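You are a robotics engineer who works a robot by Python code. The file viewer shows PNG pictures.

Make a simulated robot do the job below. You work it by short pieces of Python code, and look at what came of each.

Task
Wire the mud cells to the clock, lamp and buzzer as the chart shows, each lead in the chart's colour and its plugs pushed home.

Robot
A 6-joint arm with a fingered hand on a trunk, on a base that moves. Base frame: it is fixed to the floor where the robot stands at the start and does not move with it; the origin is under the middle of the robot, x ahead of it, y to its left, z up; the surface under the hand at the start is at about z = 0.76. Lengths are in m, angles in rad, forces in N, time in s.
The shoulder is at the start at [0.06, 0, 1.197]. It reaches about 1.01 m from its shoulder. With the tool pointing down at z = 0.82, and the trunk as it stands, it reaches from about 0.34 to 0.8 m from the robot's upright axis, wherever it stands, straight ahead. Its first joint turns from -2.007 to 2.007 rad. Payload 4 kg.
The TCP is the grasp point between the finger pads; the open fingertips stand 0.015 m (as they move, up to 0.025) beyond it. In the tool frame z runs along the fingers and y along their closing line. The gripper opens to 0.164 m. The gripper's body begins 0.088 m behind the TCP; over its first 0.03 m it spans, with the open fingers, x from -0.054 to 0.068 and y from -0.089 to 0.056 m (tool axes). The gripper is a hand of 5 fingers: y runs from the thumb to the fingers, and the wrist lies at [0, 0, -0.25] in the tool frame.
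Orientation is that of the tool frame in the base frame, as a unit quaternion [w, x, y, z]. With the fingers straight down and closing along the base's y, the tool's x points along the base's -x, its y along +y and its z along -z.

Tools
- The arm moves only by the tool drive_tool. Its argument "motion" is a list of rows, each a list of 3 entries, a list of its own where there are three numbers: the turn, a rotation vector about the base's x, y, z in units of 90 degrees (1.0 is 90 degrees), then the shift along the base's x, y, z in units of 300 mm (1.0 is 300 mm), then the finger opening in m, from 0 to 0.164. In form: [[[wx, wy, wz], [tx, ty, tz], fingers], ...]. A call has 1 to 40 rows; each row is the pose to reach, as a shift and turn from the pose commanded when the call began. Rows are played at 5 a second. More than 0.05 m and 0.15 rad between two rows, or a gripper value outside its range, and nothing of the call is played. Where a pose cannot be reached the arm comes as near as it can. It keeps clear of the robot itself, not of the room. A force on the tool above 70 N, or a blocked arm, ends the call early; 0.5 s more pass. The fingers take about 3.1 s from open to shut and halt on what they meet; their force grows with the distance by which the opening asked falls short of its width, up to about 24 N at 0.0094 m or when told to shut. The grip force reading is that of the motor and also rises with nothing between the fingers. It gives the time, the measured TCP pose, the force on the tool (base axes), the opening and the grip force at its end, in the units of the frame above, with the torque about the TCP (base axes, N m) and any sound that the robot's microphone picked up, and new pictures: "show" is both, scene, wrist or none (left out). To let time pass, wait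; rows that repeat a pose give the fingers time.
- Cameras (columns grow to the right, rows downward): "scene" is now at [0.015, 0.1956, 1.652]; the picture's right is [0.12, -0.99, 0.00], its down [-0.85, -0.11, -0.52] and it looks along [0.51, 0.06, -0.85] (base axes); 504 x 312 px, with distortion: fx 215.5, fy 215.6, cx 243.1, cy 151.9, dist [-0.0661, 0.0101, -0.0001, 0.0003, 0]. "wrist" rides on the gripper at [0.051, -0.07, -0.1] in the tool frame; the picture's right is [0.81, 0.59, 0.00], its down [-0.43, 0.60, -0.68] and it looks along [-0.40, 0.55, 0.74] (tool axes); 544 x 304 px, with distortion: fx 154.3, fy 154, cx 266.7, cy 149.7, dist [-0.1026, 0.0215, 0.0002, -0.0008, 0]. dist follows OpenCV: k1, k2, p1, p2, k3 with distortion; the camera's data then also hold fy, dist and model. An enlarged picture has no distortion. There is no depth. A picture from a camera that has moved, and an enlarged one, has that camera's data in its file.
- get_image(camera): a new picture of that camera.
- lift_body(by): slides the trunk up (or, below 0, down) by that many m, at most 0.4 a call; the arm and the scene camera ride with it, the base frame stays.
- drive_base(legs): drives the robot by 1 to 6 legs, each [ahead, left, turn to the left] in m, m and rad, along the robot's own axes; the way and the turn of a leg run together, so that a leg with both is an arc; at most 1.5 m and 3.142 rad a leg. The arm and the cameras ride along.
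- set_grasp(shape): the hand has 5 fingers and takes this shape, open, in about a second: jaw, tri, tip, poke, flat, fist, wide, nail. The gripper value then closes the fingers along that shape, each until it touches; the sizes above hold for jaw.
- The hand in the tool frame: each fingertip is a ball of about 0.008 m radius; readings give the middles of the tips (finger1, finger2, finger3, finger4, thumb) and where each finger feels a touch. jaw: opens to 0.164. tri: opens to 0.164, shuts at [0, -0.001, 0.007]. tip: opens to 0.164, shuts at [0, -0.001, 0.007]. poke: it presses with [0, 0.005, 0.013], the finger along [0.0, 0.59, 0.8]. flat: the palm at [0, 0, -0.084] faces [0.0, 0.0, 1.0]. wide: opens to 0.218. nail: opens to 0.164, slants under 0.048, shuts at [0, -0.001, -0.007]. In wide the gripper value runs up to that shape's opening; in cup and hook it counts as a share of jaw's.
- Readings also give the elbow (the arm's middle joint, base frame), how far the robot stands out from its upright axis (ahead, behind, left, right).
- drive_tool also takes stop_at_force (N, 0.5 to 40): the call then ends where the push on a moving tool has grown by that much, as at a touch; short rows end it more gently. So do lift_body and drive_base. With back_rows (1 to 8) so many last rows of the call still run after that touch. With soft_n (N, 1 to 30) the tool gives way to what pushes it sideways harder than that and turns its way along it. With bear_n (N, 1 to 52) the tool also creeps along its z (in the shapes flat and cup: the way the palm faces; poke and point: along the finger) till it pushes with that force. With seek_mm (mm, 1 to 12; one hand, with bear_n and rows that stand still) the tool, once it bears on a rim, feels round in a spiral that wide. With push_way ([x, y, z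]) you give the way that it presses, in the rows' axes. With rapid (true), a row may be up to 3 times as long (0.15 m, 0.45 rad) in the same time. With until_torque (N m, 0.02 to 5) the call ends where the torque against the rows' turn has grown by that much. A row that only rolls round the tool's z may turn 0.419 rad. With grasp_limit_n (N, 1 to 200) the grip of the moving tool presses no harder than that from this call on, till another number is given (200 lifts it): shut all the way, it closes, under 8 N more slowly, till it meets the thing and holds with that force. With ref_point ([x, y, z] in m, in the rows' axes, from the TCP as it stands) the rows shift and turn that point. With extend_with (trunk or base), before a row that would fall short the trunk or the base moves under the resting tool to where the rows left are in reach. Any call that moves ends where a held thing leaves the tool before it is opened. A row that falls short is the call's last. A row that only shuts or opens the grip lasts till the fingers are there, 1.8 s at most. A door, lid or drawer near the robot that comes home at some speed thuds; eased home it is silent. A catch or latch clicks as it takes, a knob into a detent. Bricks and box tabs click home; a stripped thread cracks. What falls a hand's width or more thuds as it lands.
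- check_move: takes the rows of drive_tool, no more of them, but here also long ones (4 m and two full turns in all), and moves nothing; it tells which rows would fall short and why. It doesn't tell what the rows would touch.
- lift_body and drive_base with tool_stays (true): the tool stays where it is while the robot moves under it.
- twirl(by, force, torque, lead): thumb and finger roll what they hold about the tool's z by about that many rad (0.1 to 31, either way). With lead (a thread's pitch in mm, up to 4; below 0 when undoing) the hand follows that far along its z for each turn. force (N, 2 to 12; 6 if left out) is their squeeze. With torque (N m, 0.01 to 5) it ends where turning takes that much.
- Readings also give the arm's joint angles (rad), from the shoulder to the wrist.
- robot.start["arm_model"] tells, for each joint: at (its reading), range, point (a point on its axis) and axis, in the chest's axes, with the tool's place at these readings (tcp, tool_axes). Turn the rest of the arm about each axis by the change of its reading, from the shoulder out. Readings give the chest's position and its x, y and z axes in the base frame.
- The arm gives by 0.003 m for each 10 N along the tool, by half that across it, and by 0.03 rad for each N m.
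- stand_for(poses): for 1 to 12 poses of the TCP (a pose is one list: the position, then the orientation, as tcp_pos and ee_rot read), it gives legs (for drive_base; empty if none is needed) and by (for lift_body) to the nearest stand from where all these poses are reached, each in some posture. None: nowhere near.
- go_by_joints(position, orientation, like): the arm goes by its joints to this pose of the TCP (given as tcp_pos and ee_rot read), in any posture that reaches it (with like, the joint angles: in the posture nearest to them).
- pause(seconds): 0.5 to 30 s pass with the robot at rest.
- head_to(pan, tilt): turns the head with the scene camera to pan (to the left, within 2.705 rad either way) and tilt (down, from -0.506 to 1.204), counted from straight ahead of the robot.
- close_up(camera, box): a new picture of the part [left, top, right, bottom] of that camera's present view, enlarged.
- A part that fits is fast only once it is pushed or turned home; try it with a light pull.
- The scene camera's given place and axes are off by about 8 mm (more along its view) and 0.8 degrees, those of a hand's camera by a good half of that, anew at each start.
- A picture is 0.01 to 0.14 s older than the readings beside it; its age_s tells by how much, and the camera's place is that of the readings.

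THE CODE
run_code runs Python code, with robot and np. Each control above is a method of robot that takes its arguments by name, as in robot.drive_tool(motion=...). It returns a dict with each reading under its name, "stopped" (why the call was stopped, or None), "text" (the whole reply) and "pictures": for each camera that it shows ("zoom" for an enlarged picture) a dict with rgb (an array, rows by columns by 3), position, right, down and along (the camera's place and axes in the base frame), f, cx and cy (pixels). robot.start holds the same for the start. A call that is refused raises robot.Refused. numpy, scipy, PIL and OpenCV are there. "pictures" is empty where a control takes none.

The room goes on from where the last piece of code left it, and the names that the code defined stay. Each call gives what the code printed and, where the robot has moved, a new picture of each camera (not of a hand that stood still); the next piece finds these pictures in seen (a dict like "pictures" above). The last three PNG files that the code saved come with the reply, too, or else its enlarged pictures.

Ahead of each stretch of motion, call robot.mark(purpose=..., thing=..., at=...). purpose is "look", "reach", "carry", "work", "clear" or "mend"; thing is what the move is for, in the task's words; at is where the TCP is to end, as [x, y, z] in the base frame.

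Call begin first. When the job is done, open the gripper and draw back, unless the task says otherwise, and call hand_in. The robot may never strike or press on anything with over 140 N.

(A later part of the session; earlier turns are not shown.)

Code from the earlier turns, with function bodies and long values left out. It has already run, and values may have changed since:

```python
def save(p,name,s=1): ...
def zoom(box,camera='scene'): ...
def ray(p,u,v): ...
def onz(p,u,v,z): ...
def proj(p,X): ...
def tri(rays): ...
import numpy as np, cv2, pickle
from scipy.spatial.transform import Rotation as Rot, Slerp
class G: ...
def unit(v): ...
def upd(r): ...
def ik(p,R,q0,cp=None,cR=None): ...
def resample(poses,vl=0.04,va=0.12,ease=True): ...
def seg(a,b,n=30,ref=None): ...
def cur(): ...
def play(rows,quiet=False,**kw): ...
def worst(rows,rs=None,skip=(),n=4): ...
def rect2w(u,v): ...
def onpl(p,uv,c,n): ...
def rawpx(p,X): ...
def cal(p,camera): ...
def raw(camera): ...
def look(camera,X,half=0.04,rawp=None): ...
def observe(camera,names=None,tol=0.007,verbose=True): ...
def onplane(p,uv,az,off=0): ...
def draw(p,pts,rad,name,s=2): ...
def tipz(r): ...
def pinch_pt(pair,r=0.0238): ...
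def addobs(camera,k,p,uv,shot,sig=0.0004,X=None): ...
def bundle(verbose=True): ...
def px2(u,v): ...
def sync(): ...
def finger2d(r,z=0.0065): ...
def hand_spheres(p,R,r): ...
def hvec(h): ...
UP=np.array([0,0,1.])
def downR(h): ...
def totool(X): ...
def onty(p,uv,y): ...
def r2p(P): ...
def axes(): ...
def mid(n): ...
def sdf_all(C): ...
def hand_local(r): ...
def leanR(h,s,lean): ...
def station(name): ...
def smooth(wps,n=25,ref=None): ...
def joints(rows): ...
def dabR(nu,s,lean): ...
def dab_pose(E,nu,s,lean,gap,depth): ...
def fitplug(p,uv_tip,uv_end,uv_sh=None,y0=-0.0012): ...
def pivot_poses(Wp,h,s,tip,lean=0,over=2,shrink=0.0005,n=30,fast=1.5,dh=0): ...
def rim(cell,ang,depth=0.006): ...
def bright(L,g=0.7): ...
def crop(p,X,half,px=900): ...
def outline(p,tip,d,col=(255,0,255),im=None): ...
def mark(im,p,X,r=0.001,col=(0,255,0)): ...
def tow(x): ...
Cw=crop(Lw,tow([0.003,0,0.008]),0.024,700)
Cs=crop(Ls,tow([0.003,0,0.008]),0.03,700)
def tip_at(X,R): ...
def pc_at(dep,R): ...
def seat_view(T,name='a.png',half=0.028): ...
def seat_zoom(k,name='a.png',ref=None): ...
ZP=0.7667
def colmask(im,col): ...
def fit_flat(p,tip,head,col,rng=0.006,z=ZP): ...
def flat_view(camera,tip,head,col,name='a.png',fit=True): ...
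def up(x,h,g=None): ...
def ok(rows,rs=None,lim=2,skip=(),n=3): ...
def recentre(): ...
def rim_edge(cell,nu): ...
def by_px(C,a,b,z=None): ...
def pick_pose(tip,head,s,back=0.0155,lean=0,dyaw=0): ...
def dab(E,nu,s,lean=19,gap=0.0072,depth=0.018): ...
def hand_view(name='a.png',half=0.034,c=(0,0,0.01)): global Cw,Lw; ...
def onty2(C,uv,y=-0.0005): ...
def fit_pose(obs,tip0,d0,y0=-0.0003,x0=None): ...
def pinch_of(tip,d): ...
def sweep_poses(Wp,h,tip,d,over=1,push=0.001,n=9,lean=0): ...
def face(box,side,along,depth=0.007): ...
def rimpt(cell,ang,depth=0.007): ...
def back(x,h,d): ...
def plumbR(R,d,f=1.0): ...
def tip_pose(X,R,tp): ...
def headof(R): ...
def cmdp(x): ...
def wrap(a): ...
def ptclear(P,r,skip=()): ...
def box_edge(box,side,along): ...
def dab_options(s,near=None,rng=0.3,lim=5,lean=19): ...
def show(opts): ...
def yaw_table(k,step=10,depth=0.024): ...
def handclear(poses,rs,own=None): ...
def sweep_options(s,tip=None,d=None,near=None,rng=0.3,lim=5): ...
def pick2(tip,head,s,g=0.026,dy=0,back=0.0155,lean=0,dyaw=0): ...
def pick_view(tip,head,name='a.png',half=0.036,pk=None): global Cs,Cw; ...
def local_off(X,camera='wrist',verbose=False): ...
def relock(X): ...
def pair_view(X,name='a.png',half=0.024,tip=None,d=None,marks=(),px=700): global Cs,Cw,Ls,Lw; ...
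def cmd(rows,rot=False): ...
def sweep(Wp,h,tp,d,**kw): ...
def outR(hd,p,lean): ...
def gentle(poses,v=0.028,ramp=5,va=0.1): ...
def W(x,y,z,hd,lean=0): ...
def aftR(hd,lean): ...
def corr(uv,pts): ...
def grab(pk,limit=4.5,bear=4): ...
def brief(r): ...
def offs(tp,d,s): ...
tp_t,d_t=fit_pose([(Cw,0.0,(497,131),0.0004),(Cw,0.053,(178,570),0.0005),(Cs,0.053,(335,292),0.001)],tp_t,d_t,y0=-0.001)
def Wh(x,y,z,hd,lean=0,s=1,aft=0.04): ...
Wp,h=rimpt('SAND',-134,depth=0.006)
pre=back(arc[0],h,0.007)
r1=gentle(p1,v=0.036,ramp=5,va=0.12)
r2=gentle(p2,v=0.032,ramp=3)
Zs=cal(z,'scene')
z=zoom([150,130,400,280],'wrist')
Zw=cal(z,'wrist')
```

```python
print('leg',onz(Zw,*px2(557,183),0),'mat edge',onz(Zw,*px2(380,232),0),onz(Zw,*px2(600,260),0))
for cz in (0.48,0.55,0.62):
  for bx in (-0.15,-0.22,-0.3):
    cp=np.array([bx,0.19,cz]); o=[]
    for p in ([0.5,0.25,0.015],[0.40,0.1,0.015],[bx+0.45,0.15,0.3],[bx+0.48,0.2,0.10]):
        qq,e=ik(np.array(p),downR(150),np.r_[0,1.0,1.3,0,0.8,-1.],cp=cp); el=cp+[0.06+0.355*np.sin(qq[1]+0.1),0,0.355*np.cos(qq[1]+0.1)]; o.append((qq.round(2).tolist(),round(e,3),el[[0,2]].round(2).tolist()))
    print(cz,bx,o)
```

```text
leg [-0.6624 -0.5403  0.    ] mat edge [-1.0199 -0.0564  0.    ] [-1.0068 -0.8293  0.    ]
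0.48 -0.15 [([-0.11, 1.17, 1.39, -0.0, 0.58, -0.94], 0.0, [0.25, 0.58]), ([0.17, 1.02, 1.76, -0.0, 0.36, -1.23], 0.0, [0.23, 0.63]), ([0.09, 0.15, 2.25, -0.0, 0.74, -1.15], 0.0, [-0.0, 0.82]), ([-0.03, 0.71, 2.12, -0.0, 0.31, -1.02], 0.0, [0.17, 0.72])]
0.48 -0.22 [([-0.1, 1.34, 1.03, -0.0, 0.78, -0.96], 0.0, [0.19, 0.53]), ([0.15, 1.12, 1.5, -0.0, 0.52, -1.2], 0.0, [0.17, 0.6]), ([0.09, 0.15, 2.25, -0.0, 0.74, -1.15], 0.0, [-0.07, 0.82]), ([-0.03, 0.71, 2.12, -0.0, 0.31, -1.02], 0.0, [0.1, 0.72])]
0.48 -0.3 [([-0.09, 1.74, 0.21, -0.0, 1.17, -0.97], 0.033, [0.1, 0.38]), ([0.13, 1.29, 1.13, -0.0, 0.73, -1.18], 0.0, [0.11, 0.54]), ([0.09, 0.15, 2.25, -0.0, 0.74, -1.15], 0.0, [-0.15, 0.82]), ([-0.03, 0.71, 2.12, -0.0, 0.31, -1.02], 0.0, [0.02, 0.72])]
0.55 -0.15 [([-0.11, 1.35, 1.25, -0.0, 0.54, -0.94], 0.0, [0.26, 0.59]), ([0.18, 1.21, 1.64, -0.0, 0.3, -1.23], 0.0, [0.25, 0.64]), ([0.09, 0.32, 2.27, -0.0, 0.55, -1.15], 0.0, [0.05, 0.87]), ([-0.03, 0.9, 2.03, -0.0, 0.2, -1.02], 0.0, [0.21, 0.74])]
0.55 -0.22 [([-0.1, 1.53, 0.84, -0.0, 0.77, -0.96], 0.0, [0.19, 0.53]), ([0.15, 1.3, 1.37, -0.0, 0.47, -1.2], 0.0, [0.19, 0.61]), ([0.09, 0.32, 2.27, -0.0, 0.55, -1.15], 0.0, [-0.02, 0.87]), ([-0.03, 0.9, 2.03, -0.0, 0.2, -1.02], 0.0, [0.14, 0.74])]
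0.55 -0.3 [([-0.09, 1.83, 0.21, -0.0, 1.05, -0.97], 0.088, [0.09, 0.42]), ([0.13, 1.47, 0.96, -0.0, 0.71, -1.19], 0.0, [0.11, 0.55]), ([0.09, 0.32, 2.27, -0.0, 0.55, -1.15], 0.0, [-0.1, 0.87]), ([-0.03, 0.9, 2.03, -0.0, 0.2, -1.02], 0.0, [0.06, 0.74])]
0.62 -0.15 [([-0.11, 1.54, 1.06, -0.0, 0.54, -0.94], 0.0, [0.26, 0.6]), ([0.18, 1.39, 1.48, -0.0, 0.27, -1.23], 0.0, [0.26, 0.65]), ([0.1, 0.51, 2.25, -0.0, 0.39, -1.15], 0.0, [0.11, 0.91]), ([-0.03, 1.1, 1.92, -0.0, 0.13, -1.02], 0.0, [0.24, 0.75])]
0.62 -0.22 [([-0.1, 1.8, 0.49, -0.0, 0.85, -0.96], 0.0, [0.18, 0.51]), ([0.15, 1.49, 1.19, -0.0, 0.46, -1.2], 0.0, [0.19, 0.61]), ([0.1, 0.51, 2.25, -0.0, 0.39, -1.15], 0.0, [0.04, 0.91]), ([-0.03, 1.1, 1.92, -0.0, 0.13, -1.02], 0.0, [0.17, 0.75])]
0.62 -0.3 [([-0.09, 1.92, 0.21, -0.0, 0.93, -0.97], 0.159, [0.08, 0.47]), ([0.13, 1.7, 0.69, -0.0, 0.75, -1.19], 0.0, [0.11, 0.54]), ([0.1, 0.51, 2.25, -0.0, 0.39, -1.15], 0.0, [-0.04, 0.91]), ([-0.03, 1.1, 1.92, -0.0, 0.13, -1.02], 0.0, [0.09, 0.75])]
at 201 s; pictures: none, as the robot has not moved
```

```python
robot.mark(purpose='mend',thing='fallen yellow lead: fetch it from the floor',at=[0.49,0.25,0.015])
r=upd(robot.drive_base(legs=[[-0.23,0.0,0.0]])); brief(r); print(r['robot x, y, heading'],r['stands out']); sync()
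C,Rr,L=hand_spheres(G.p,G.R,0.012); print('hand max x',(C[:,0]+Rr).max())
L=look('scene',np.array([0.42,0.17,0.0]),0.2); Zs=bright(L,0.6); save(Zs,'a.png',2)
```

```text
203.6  tcp [0.2227, 0.0195, 1.0445] F [-0.6, 0.6, -0.2] gap 0.0 4.6 touch None  j [np.float64(0.42), np.float64(-0.1), np.float64(1.97), np.float64(0.01), np.float64(1.18), np.float64(1.78)]
[-0.229, 0.1931, -0.007] [0.561, 0.335, 0.309, 0.313]
hand max x 0.3275700750514607
at 204 s; pictures: scene, wrist, a.png
```

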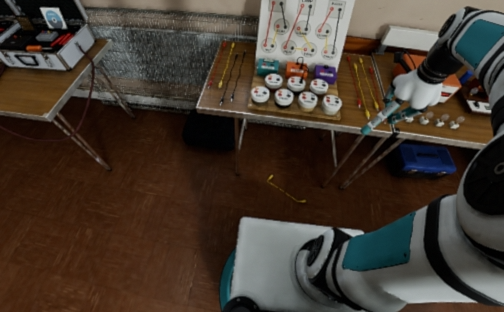

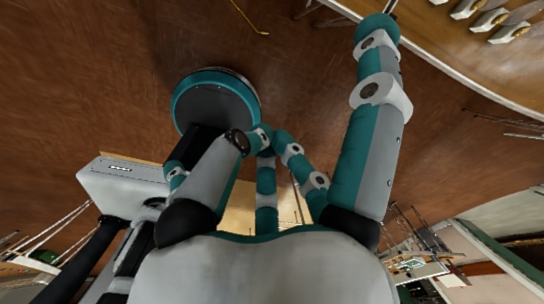

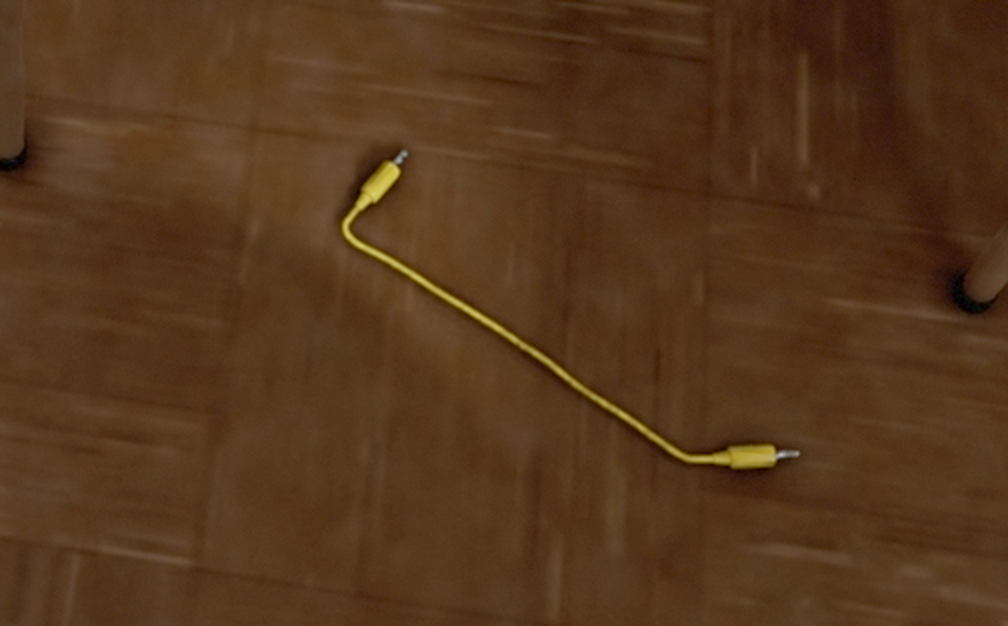

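```python
tipF,hF=by_px(Zs,px2(799,454),px2(714,459),z=0.0062)
r=upd(robot.lift_body(by=-0.25)); r=upd(robot.lift_body(by=-0.23)); brief(r); print(r['chest position']); sync()
r=upd(robot.set_grasp(shape='nail')); brief(r); print(G.tips); G.cg=r['finger_gap']; sync()
```

```text
tip [ 0.3428 -0.0184  0.0062] head -79.6 len 0.0539
212.8  tcp [0.2221, 0.0193, 0.5647] F [0.1, -0.3, 0.0] gap 0.0 3.8 touch None  j [np.float64(0.42), np.float64(-0.1), np.float64(1.97), np.float64(0.01), np.float64(1.17), np.float64(1.78)]
[-0.2282, 0.1924, 0.5415]
213.7  tcp [0.2221, 0.0193, 0.5643] F [-0.4, 0.3, 0.3] gap 0.1572 0.0 touch None  j [np.float64(0.42), np.float64(-0.1), np.float64(1.97), np.float64(0.01), np.float64(1.17), np.float64(1.78)]
[[ 0.1118 -0.0363 -0.0095]
 [ 0.051   0.07    0.007 ]
 [-0.0485  0.0671  0.0101]
 [-0.1056 -0.0331 -0.0052]
 [-0.0003 -0.0861  0.0088]]
at 214 s; pictures: scene, wrist
```

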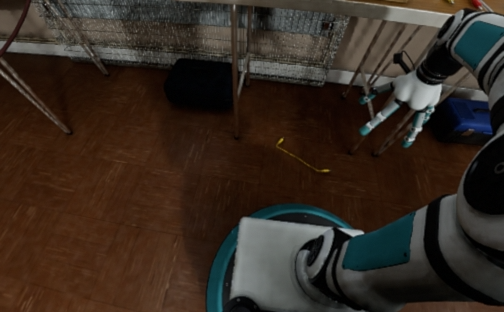

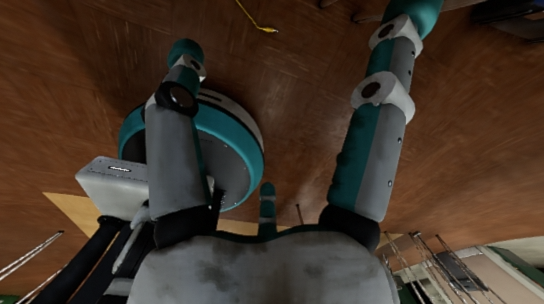

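```python
tipF,hF=flat_view('scene',tipF,hF,'yellow','b.png',fit=False)
cF=tipF-hvec(hF)*0.0315
hov=(np.r_[cF[:2],0.05],downR(hF),0.024)
rows=resample(smooth([cur(),(np.r_[cF[:2]-[0.03,0],0.25],downR(hF+10),0.07),hov]),vl=0.045,va=0.13); print(joints(rows))
r=play(rows); print(G.tips)
pick_view(tipF,hF,half=0.045)
```

```text
scene tip [ 0.3428 -0.0184  0.0062] head -79.6
{'err': 0.0, 'step': [0.01, 0.11, 0.07, 0.0, 0.08, 0.08], 'j6': (np.float64(0.42), np.float64(1.14)), 'j7': (np.float64(1.82), np.float64(2.62)), 'end': [0.34, 1.14, 1.58, -0.0, 0.42, 2.62]}
218.0  tcp [0.3385, 0.0146, 0.0486] F [0.2, -0.6, 0.1] gap 0.0256 3.0 touch None  j [np.float64(0.33), np.float64(1.14), np.float64(1.59), np.float64(-0.0), np.float64(0.4), np.float64(2.62)]
    off target mm [ 1.4  2.  -1.4] deg [-0.31 -0.19  0.16]
[[ 0.1098 -0.0356 -0.0093]
 [ 0.0124  0.0163 -0.0083]
 [-0.0106  0.0154 -0.0076]
 [-0.1103 -0.0367 -0.0075]
 [ 0.0007 -0.0197 -0.0086]]
at 218 s; pictures: scene, wrist, b.png, a.png
```

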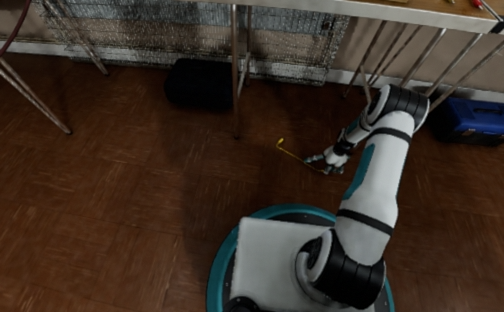

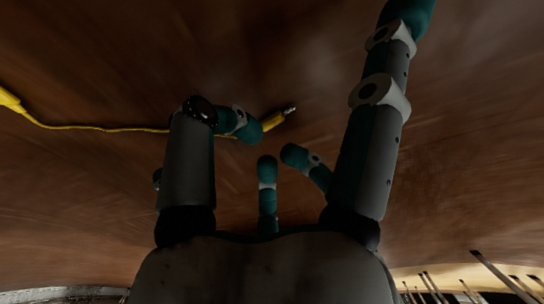

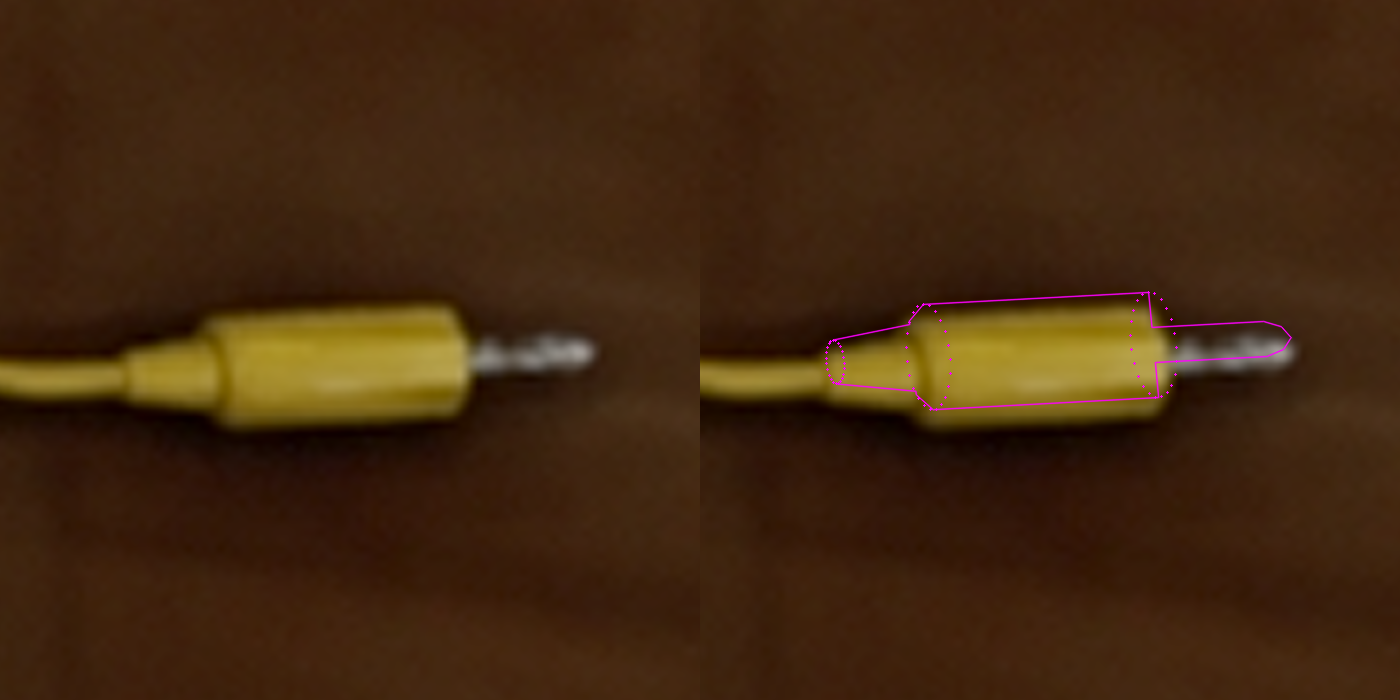

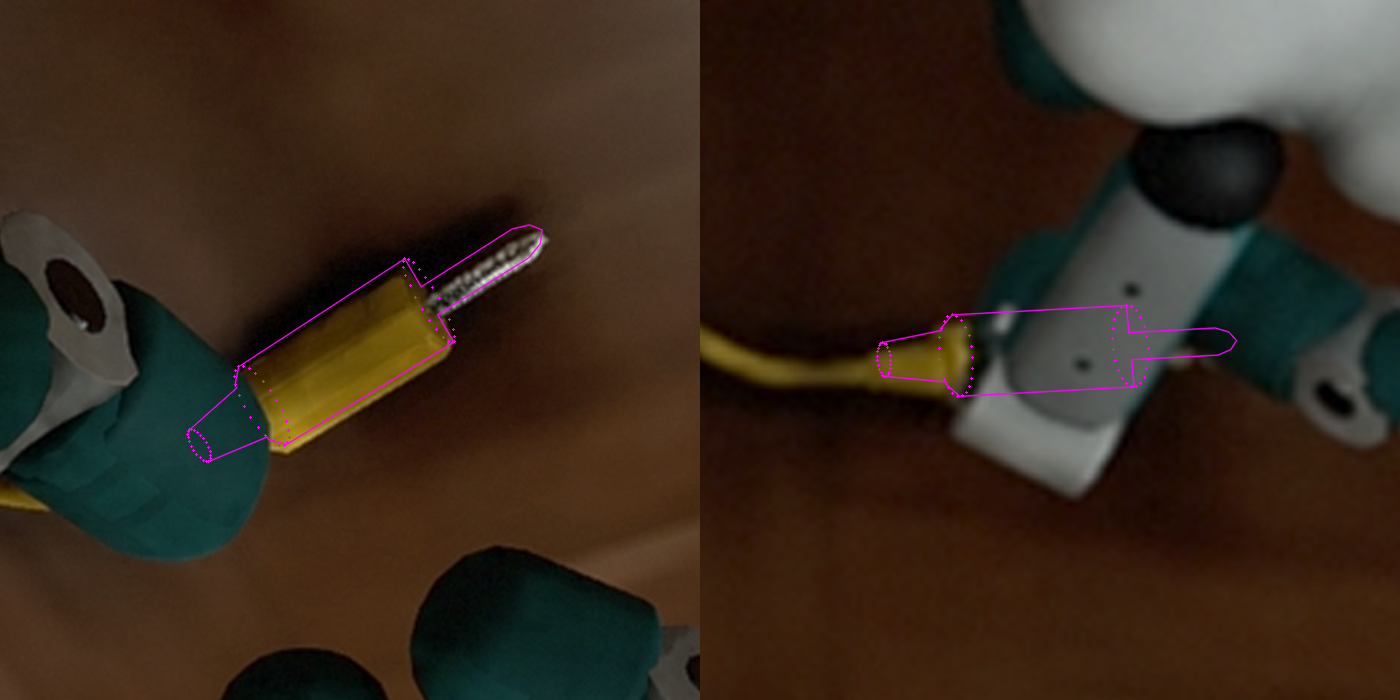

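```python
t_=onz(Cw,548,238,0.0062); b_=onz(Cw,262,410,0.0062); hF=float(np.degrees(np.arctan2(*(t_-b_)[[1,0]]))); tipF=t_; print(tipF,hF,np.linalg.norm(t_-b_))
R=downR(hF); cF=tipF-hvec(hF)*0.032; pos=cF-R.apply([0,-0.0018,0]); pos[2]=0.0
e=(G.p-G.cpos)*[1,1,0]; pos=pos-e
r=play([(pos+UP*z,R,0.024) for z in (0.03,0.016,0.009)])
r=play([(pos+UP*z,R,0.024) for z in (0.004,-0.002,-0.008)],stop_at_force=2.5); print(tow(G.tips)[:,2])
G.cpos=np.r_[pos[:2],G.p[2]]; G.cRt=R
r=play([(G.cpos,G.cRt,G.cg),(G.cpos,G.cRt,0.0),(G.cpos,G.cRt,0.0)],grasp_limit_n=5,bear_n=3); print(G.tips,tow(G.tips)[:,2])
G.cpos=np.r_[pos[:2],G.p[2]]; G.cRt=R
hand_view('b.png',c=(0,0,-0.004))
c=cur(); r=play([up(c,z) for z in (0.008,0.016,0.028,0.04)]); print(G.tips)
pair_view(tow([0.005,0,-0.005]),'a.png',half=0.036)
```

```text
[ 0.3414 -0.0187  0.0062] -80.76617966696826 0.04273457991458413
219.1  tcp [0.3345, 0.0118, 0.0084] F [0.6, 0.6, 0.2] gap 0.0232 0.1 touch None  j [np.float64(0.34), np.float64(1.24), np.float64(1.52), np.float64(-0.01), np.float64(0.37), np.float64(2.64)]
    off target mm [ 1.3  1.3 -0.6] deg [-0.4  -0.11 -0.06]
220.3 STOP stopped in row 3: the force on the tool changed by as much as was aske tcp [0.3342, 0.012, 0.0018] F [-0.1, -0.3, 2.0] gap 0.0238 0.2 touch [None, [0.0114, 0.0158, 0.0013], [-0.0113, 0.0157, 0.0003], None, None]  j [np.float64(0.34), np.float64(1.26), np.float64(1.51), np.float64(-0.01), np.float64(0.37), np.float64(2.64)]
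    off target mm [1.  1.5 9.8] deg [-0.4  -0.11 -0.06]
[0.0119 0.0096 0.0084 0.0123 0.0087]
221.6  tcp [0.334, 0.0109, 0.0009] F [-0.9, 0.1, 1.8] gap 0.0127 5.0 touch [[0.1083, -0.0355, 0.0002], [0.0077, 0.0045, -0.0058], [-0.0081, 0.0069, -0.005], [-0.1091, -0.0354, 0.0007], [0.0006, -0.0077, -0.0061]]  j [np.float64(0.34), np.float64(1.26), np.float64(1.51), np.float64(-0.01), np.float64(0.37), np.float64(2.64)]
    off target mm [ 0.8  0.4 -0.9] deg [-0.31 -0.19 -0.06]
[[ 0.1077 -0.0345 -0.0065]
 [ 0.0078  0.0121 -0.0077]
 [-0.0078  0.012  -0.0077]
 [-0.1088 -0.0345 -0.0075]
 [ 0.0003 -0.0138 -0.0085]] [0.0081 0.0086 0.0085 0.0078 0.0094]
222.9  tcp [0.3345, 0.0111, 0.0388] F [1.1, -0.2, -0.6] gap 0.0119 5.0 touch [None, [0.0068, 0.0064, -0.0061], [-0.0067, 0.0059, -0.006], None, [0.0002, -0.0072, -0.0069]]  j [np.float64(0.34), np.float64(1.16), np.float64(1.58), np.float64(-0.01), np.float64(0.39), np.float64(2.64)]
    off target mm [ 1.3  0.6 -2.1] deg [-0.4  -0.11 -0.06]
[[ 0.1011 -0.0332 -0.0012]
 [ 0.0079  0.0109 -0.0083]
 [-0.0086  0.0115 -0.0072]
 [-0.0937 -0.0299  0.003 ]
 [ 0.0003 -0.0138 -0.0085]]
at 223 s; pictures: scene, wrist, b.png, a.png
```

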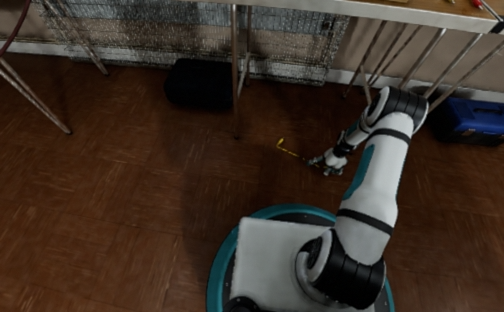

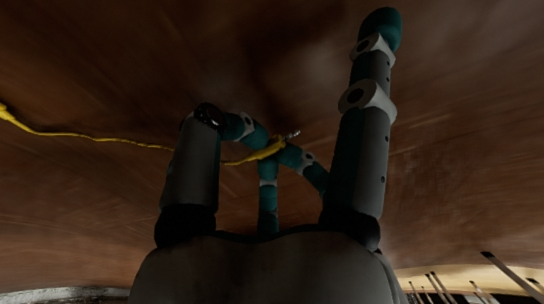

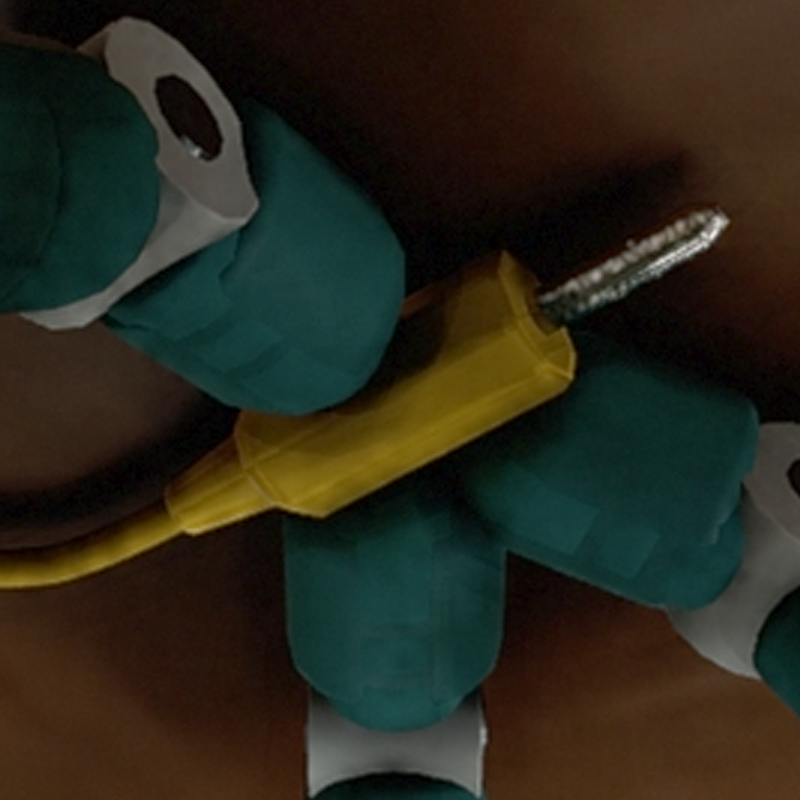

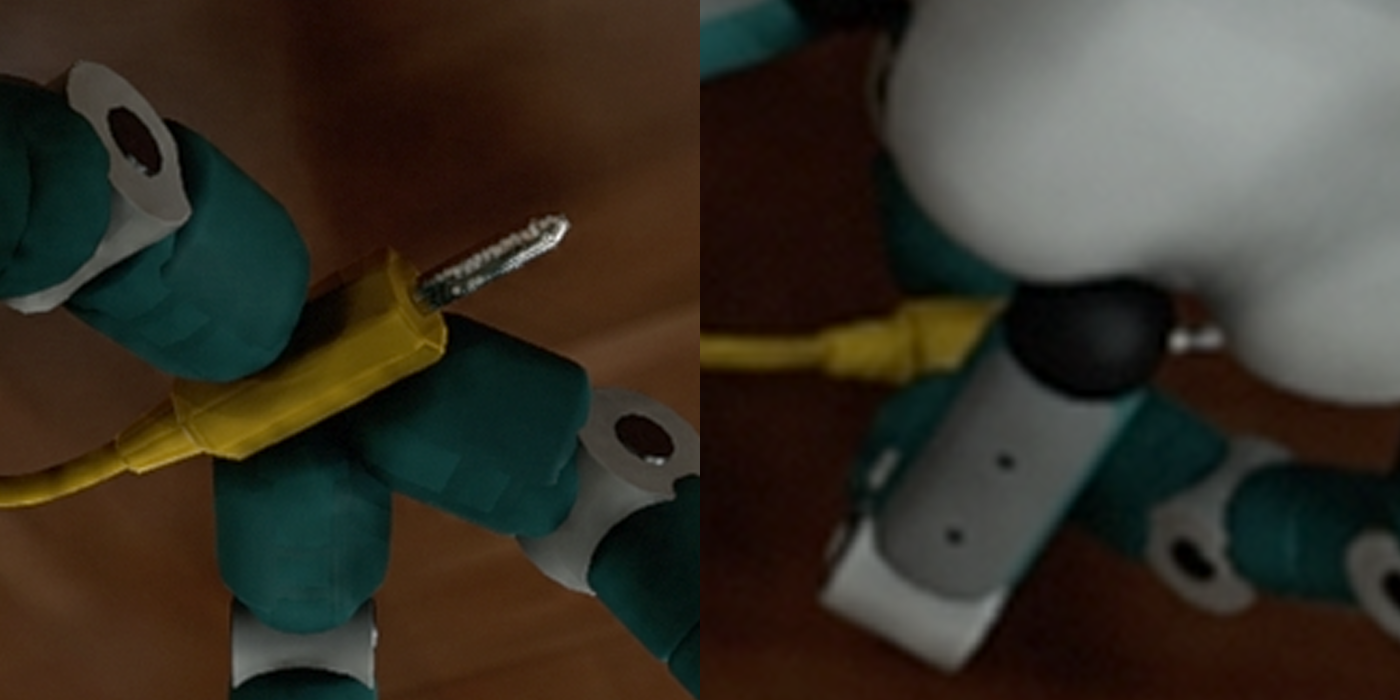

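```python
tp0,d0=fitplug(Cw,(570,217),(125,452),y0=-0.0008)
c=cur(); tg=(np.array([0.24,0.06,0.17]),downR(-60),G.cg)
rows=gentle(seg(c,tg),v=0.04,ramp=2); print(joints(rows))
robot.mark(purpose='mend',thing='fallen yellow lead: bring it back to the table',at=[0.5,-0.02,0.78])
r=play(rows)
r=upd(robot.lift_body(by=0.2)); brief(r); sync()
hand_view('a.png',c=(0.005,0,-0.005))
```

```text
tip [ 0.0306  0.0002 -0.0026] end [-0.024  -0.002  -0.0045] len 0.0547 down angle 2.0 yaw 2.4
{'err': 0.0, 'step': [0.01, 0.09, 0.11, 0.01, 0.02, 0.07], 'j6': (np.float64(0.34), np.float64(0.4)), 'j7': (np.float64(2.31), np.float64(2.62)), 'end': [0.31, 0.7, 2.1, -0.0, 0.34, 2.31]}
224.6  tcp [0.2419, 0.061, 0.1693] F [0.3, -0.3, 0.4] gap 0.0118 5.1 touch [None, [0.0075, 0.0054, -0.0061], [-0.0086, 0.0053, -0.0057], None, [0.0003, -0.0077, -0.0074]]  j [np.float64(0.3), np.float64(0.7), np.float64(2.1), np.float64(-0.0), np.float64(0.33), np.float64(2.32)]
    off target mm [ 1.9  1.  -0.7] deg [-0.21 -0.14 -0.26]
227.7  tcp [0.2409, 0.0611, 0.3696] F [0.0, -0.3, -0.9] gap 0.0118 5.3 touch [None, [0.0083, 0.0048, -0.0063], [-0.0082, 0.0049, -0.0063], None, [-0.0004, -0.0081, -0.0074]]  j [np.float64(0.3), np.float64(0.7), np.float64(2.1), np.float64(-0.0), np.float64(0.33), np.float64(2.32)]
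at 228 s; pictures: scene, wrist, a.png
```

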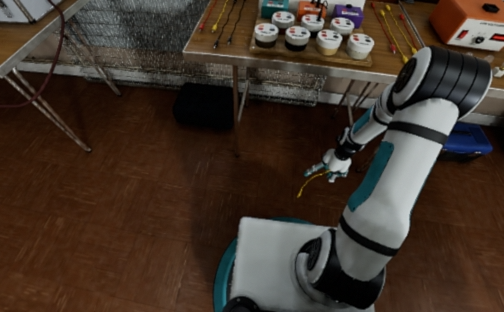

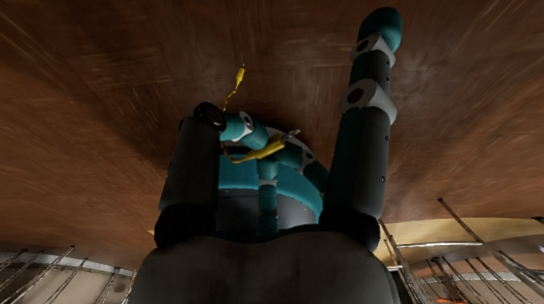

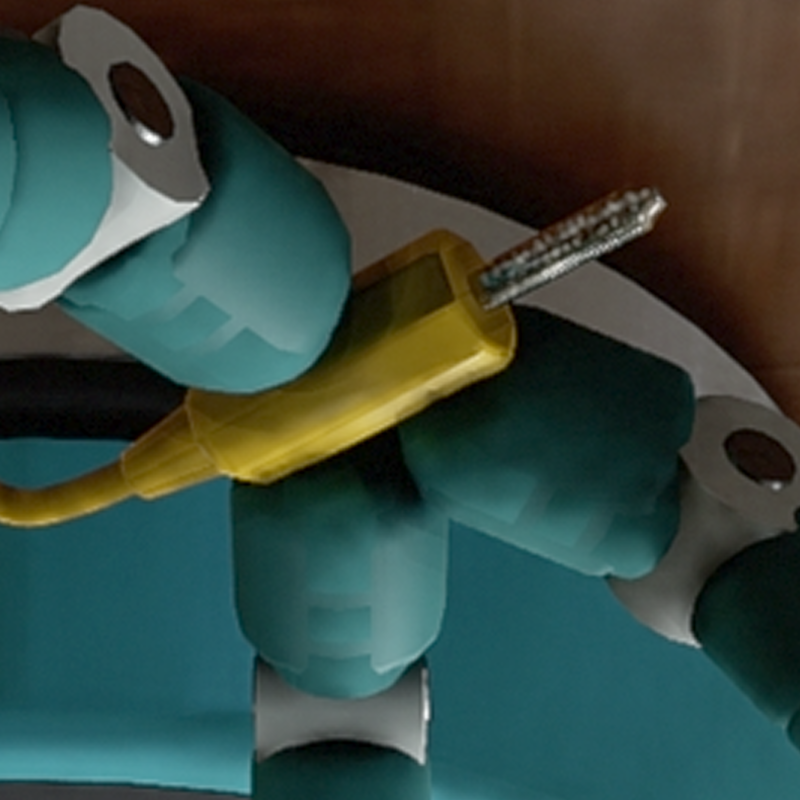

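```python
r=upd(robot.lift_body(by=float(1.0195-G.cp[2]))); brief(r); sync(); print(G.cp)
if r['finger_gap']>0.0105:
    c=cur(); tg=W(0.29,-0.01,1.16,40,14)
    rows=gentle(smooth([c,W(0.25,0.03,0.9,-20,0),tg]),v=0.045,ramp=3,va=0.14); print(joints(rows))
    r=play(rows)
if r['finger_gap']>0.0105:
    bx,by,bh=G.r['robot x, y, heading']
    r=upd(robot.drive_base(legs=[[float(0.0-bx),float(0.19-by),float(-bh)]])); brief(r); print(r['robot x, y, heading'],r['chest position']); sync()
hand_view('a.png',c=(0.005,0,-0.005))
```

```text
232.1  tcp [0.242, 0.0613, 0.645] F [-0.2, 0.8, -0.4] gap 0.012 5.1 touch [None, [0.0081, 0.005, -0.006], [-0.0084, 0.0045, -0.0054], None, [-0.0004, -0.0073, -0.0069]]  j [np.float64(0.3), np.float64(0.69), np.float64(2.11), np.float64(-0.0), np.float64(0.34), np.float64(2.32)]
[-0.2258  0.1927  1.0164]
{'err': 0.0, 'step': [0.01, 0.1, 0.07, 0.01, 0.1, 0.14], 'j6': (np.float64(0.36), np.float64(1.31)), 'j7': (np.float64(0.45), np.float64(2.3)), 'end': [0.42, -0.01, 1.6, 0.01, 1.31, 0.45]}
236.7  tcp [0.2901, -0.0114, 1.1599] F [0.5, -0.3, 0.5] gap 0.0121 5.3 touch [None, [0.0082, 0.0052, -0.0061], [-0.0078, 0.0055, -0.006], None, [0.0003, -0.0078, -0.0069]]  j [np.float64(0.42), np.float64(-0.01), np.float64(1.6), np.float64(0.02), np.float64(1.32), np.float64(0.44)]
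    off target mm [ 0.1 -1.4 -0.1] deg [ 0.33 -0.07  0.23]
239.1  tcp [0.5186, -0.0104, 1.1594] F [-0.4, 0.2, -0.2] gap 0.0114 5.2 touch [None, [0.0085, 0.0052, -0.0058], [-0.0082, 0.0056, -0.0057], None, [0.001, -0.0079, -0.006]]  j [np.float64(0.42), np.float64(-0.01), np.float64(1.6), np.float64(0.02), np.float64(1.32), np.float64(0.44)]
[-0.0014, 0.1888, 0.0] [0.0012, 0.1901, 1.0175]
at 239 s; pictures: scene, wrist, a.png
```

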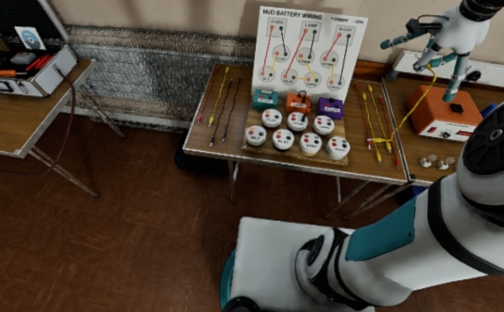

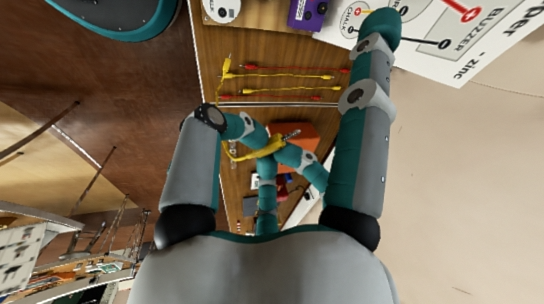

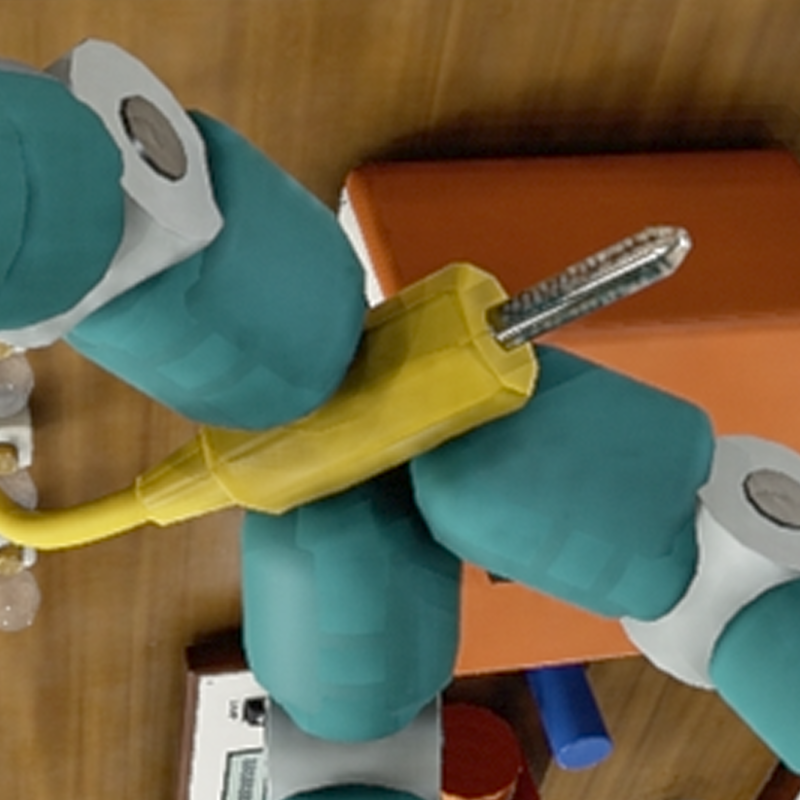

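```python
import time; time.sleep(3.5)
Xg=G.p+np.array([-0.03,-0.025,-0.31])
pair_view(Xg,'a.png',half=0.06)
```

```text
at 241 s; pictures: a.png
```

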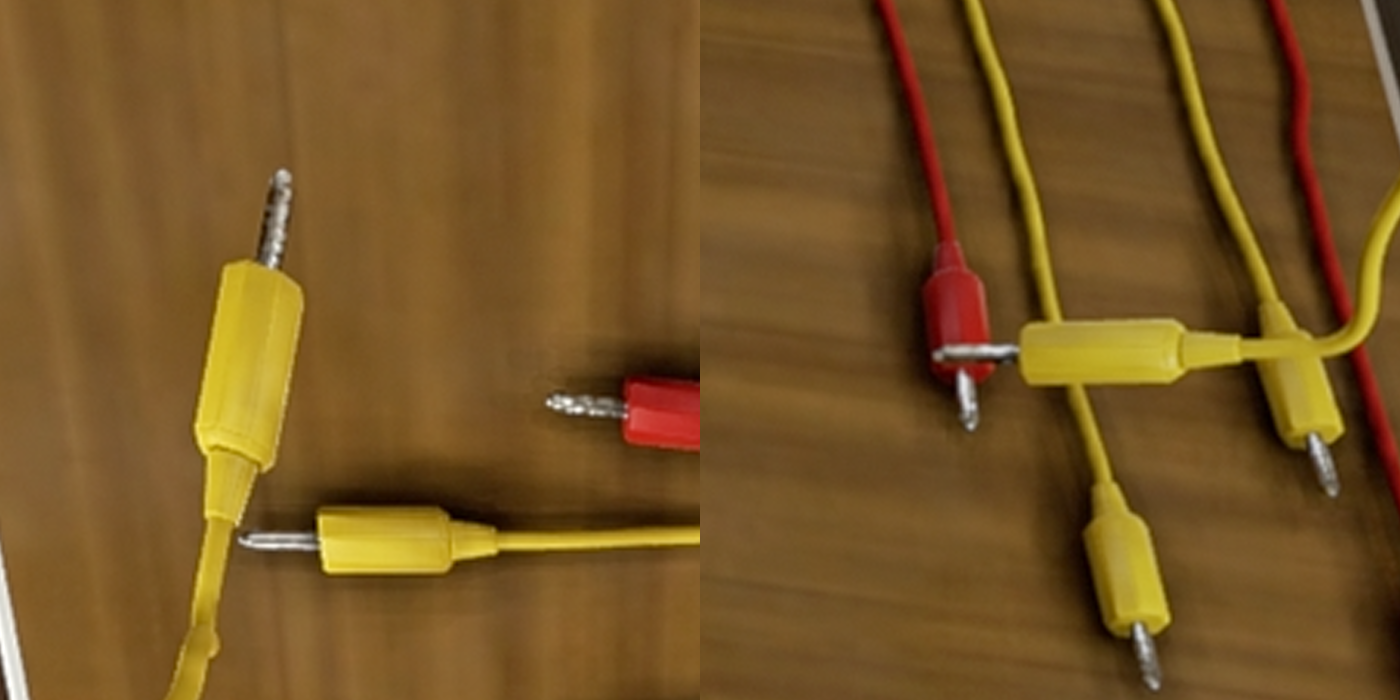

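```python
tq,e1=tri([ray(Cw,283,168),ray(Cs,232,353)]); bq,e2=tri([ray(Cw,222,518),ray(Cs,541,349)]); kq,e3=tri([ray(Cw,203,640),ray(Cs,655,335)])
print(tq,e1,bq,e2,kq,e3,np.linalg.norm(tq-bq),unit(tq-bq),tq-G.p,bq-G.p)
```

```text
[ 0.4813 -0.0078  0.8535] [np.float64(0.0003264695928436199), np.float64(0.00032646959284379534)] [ 0.4657 -0.0491  0.8863] [np.float64(3.908064333552094e-05), np.float64(3.9080643335590135e-05)] [ 0.4609 -0.0622  0.9007] [np.float64(0.0004436489983577766), np.float64(0.0004436489983579464)] 0.05500514896584564 [ 0.2841  0.7518 -0.595 ] [-0.0373  0.0026 -0.3059] [-0.0529 -0.0387 -0.2731]
at 241 s; pictures: none, as the robot has not moved
```

```python
hq=tq-G.p; Rz=Rot.from_rotvec([0,0,np.radians(-135)]); hq2=Rz.apply(hq); print(hq2)
p=np.array([0.598,-0.062,0.7605+0.03])-hq2
ref=np.array([-0.055,0,0]); tg=W(*p,-95,12)
rows=gentle(seg(cur(),tg,ref=ref),v=0.025,ramp=4,va=0.13); print(joints(rows))
r=play(rows); time.sleep(3)
pair_view(np.array([0.59,-0.04,0.80]),'a.png',half=0.06)
```

```text
[ 0.0282  0.0245 -0.3059]
{'err': 0.0, 'step': [0.01, 0.03, 0.02, 0.0, 0.01, 0.12], 'j6': (np.float64(1.24), np.float64(1.31)), 'j7': (np.float64(0.46), np.float64(2.73)), 'end': [0.5, 0.24, 1.45, 0.01, 1.24, 2.73]}
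246.5  tcp [0.5694, -0.087, 1.0963] F [0.0, -0.7, -0.6] gap 0.0113 5.2 touch [None, [0.0081, 0.0046, -0.0059], [-0.0078, 0.005, -0.0063], None, [-0.0002, -0.0076, -0.0058]]  j [np.float64(0.5), np.float64(0.24), np.float64(1.45), np.float64(0.01), np.float64(1.24), np.float64(2.73)]
    off target mm [-0.4 -0.5 -0.1] deg [-0.16  0.05 -0.15]
at 249 s; pictures: scene, wrist, a.png
```

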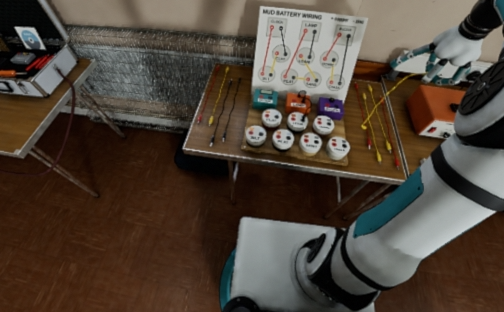

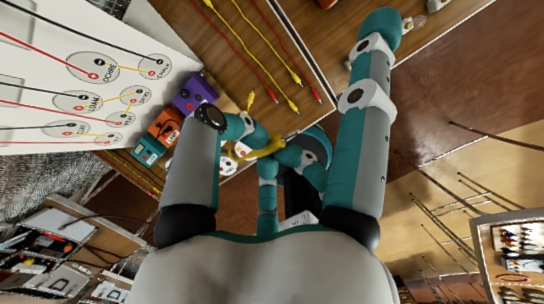

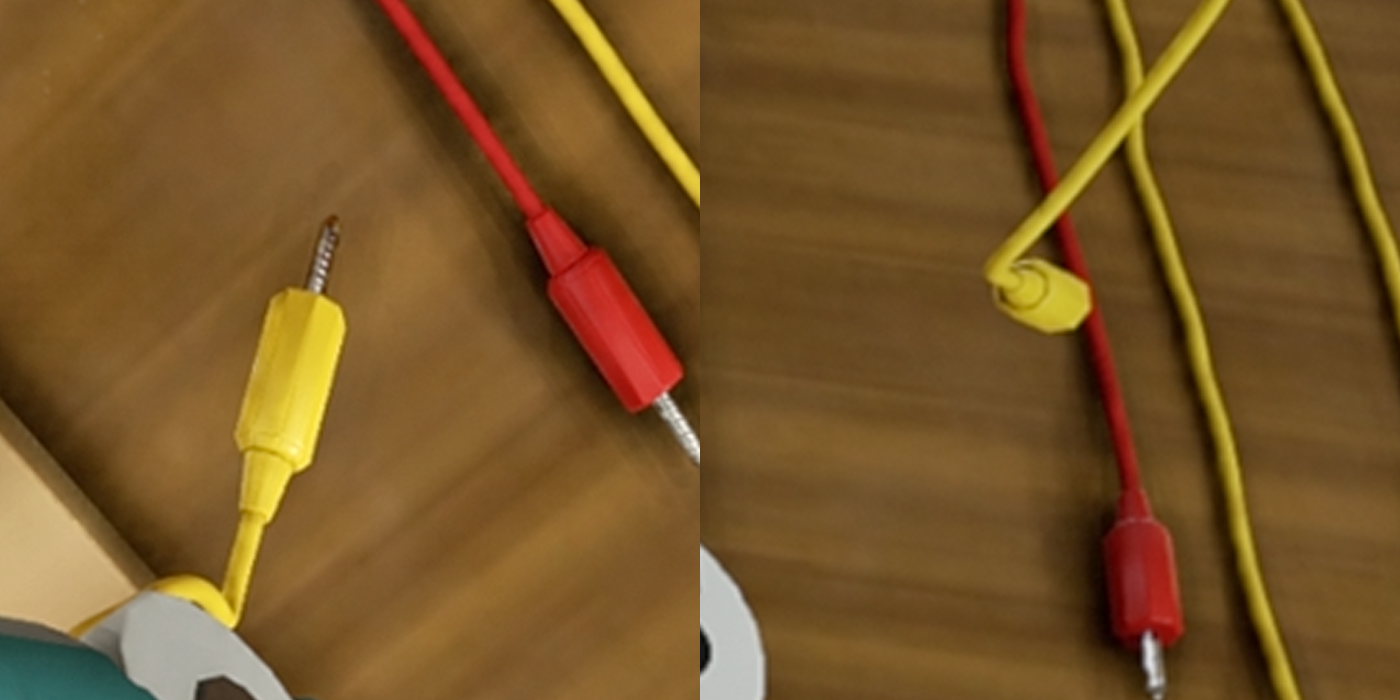

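```python
bq,e2=tri([ray(Cw,254,516),ray(Cs,313,285)]); sq,e1=tri([ray(Cw,313,308),ray(Cs,362,308)])
dq=unit(sq-bq); tq=bq+dq*0.054; print(bq,e2,sq,e1,np.linalg.norm(sq-bq),dq,tq,np.degrees(np.arctan2(dq[1],dq[0])),proj(Cw,tq))
```

```text
[ 0.5824 -0.0168  0.8287] [np.float64(0.0007514119560729473), np.float64(0.0007514119560728419)] [ 0.5988 -0.0414  0.8043] [np.float64(0.0006845716490377084), np.float64(0.000684571649037765)] 0.03833549157432131 [ 0.4286 -0.641  -0.6367] [ 0.6055 -0.0514  0.7944] -56.22944987748973 [340.4807 224.9584]
at 249 s; pictures: none, as the robot has not moved
```

```python
c=cur(); e=G.p-G.cpos
def N(x,y,z,hd,lean=0): return W(x,y,z,hd,lean)
wps=[c,N(0.559,-0.100,1.064,-95,11),N(0.555,-0.085,1.02,-95,9),N(0.505,0.075,0.935,-80,0),N(0.475,0.03,0.875,-58,0),N(0.478,-0.043,0.85,-42),N(0.478,-0.045,0.80,-42)]
rows=gentle(smooth(wps),v=0.028,ramp=2); print(joints(rows))
def spare_clear(rows):
    return min(ptclear(p+R.apply(np.array([[0.095,-0.031,0.003],[-0.095,-0.031,0.003],[0,0,-0.008]])),0.0085) for p,R,g in rows)
print(spare_clear(rows))
r=play(rows)
r=play([N(0.478,-0.045,z,-42) for z in (0.79,0.782,0.776)],stop_at_force=2)
L=look('scene',np.array([0.53,0.0,0.78]),0.1); save(bright(L,0.8),'a.png',2)
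```

```text
{'err': 0.0, 'step': [0.05, 0.05, 0.06, 0.0, 0.05, 0.14], 'j6': (np.float64(0.73), np.float64(1.23)), 'j7': (np.float64(1.79), np.float64(2.72)), 'end': [0.51, 0.42, 1.99, -0.0, 0.73, 1.79]}
(16.6, 'board')
253.0  tcp [0.4784, -0.0461, 0.7993] F [0.0, -0.4, 0.2] gap 0.0113 5.0 touch [None, [0.0078, 0.005, -0.0057], [-0.0075, 0.0052, -0.0064], None, [0.0002, -0.0072, -0.0062]]  j [np.float64(0.52), np.float64(0.42), np.float64(1.99), np.float64(-0.0), np.float64(0.74), np.float64(1.8)]
    off target mm [ 0.4 -1.1 -0.7] deg [-0.21  0.08 -0.09]
254.4  tcp [0.4774, -0.0465, 0.7757] F [0.5, 0.3, -1.3] gap 0.0113 5.2 touch [None, [0.0078, 0.0051, -0.0067], [-0.0085, 0.0047, -0.0058], None, [-0.0002, -0.0076, -0.006]]  j [np.float64(0.52), np.float64(0.46), np.float64(1.99), np.float64(-0.0), np.float64(0.68), np.float64(1.8)]
    off target mm [-0.6 -1.5 -0.3] deg [-0.21  0.08 -0.09]
at 254 s; pictures: scene, wrist, a.png
```

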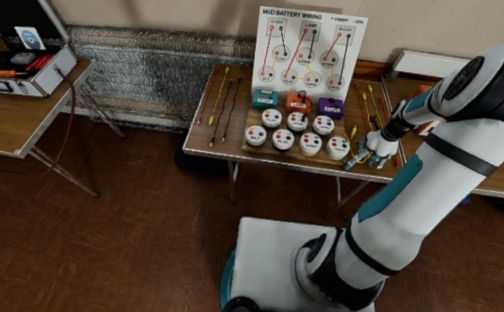

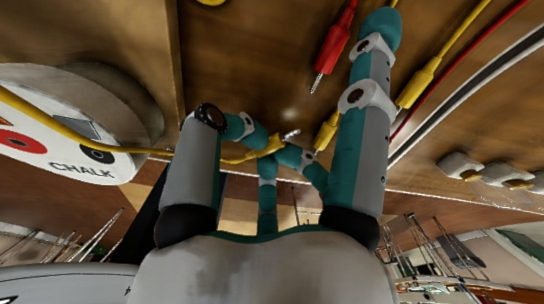

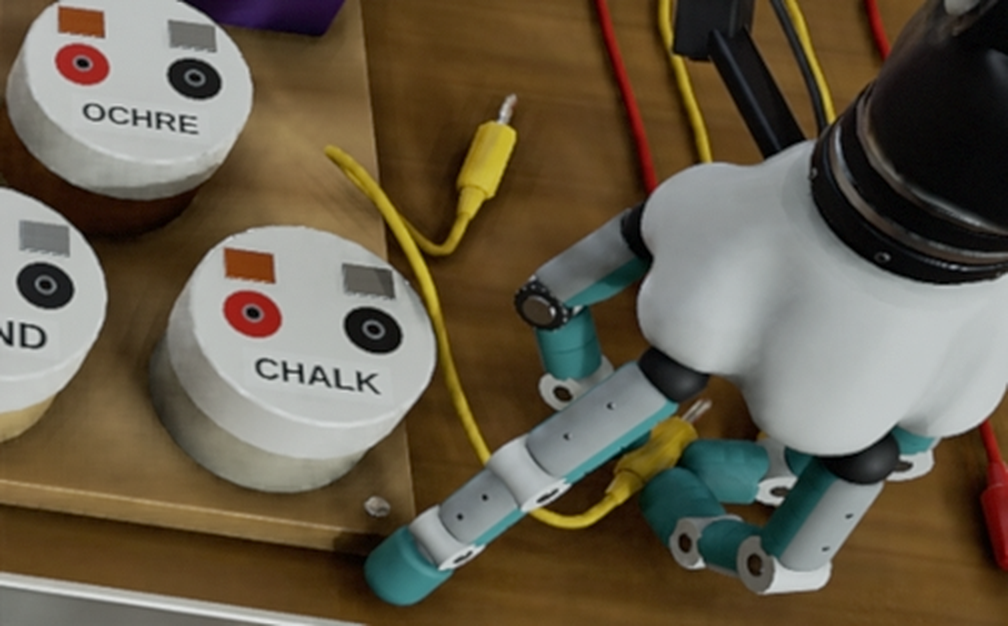

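```python
c=cur()
r=play([(c[0]-UP*0.003,c[1],0.0),(c[0]-UP*0.003,c[1],0.026)],stop_at_force=3)
c=cur(); robot.mark(purpose='mend',thing='yellow lead: change to the fingertip pinch',at=[float(v) for v in c[0]+UP*0.09])
r=play(resample(seg(c,up(c,0.09,0.05)),vl=0.03))
r=upd(robot.set_grasp(shape='tip')); brief(r); G.cg=0.164
tipP=np.array([0.478,-0.046,ZP])+hvec(-42)*0.031
relock(tipP); pick_view(tipP,-42,half=0.05)
```

```text
256.3  tcp [0.4774, -0.0462, 0.7734] F [0.8, 0.3, -0.3] gap 0.0261 0.1 touch None  j [np.float64(0.52), np.float64(0.47), np.float64(2.0), np.float64(-0.0), np.float64(0.68), np.float64(1.8)]
    off target mm [-0.6 -1.2  0.4] deg [-0.21  0.08 -0.09]
257.8  tcp [0.478, -0.0449, 0.8638] F [0.5, -0.2, 0.0] gap 0.0494 0.1 touch None  j [np.float64(0.52), np.float64(0.3), np.float64(1.96), np.float64(-0.0), np.float64(0.87), np.float64(1.8)]
    off target mm [0.  0.1 0.8] deg [-0.26 -0.02 -0.09]
258.7  tcp [0.4779, -0.0448, 0.8633] F [0.3, 0.2, 0.4] gap 0.1537 0.1 touch None  j [np.float64(0.52), np.float64(0.3), np.float64(1.96), np.float64(-0.0), np.float64(0.87), np.float64(1.8)]
ow [-1.2  1.1  0. ] os [-1.   1.2  0. ]
at 259 s; pictures: scene, wrist, a.png
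```

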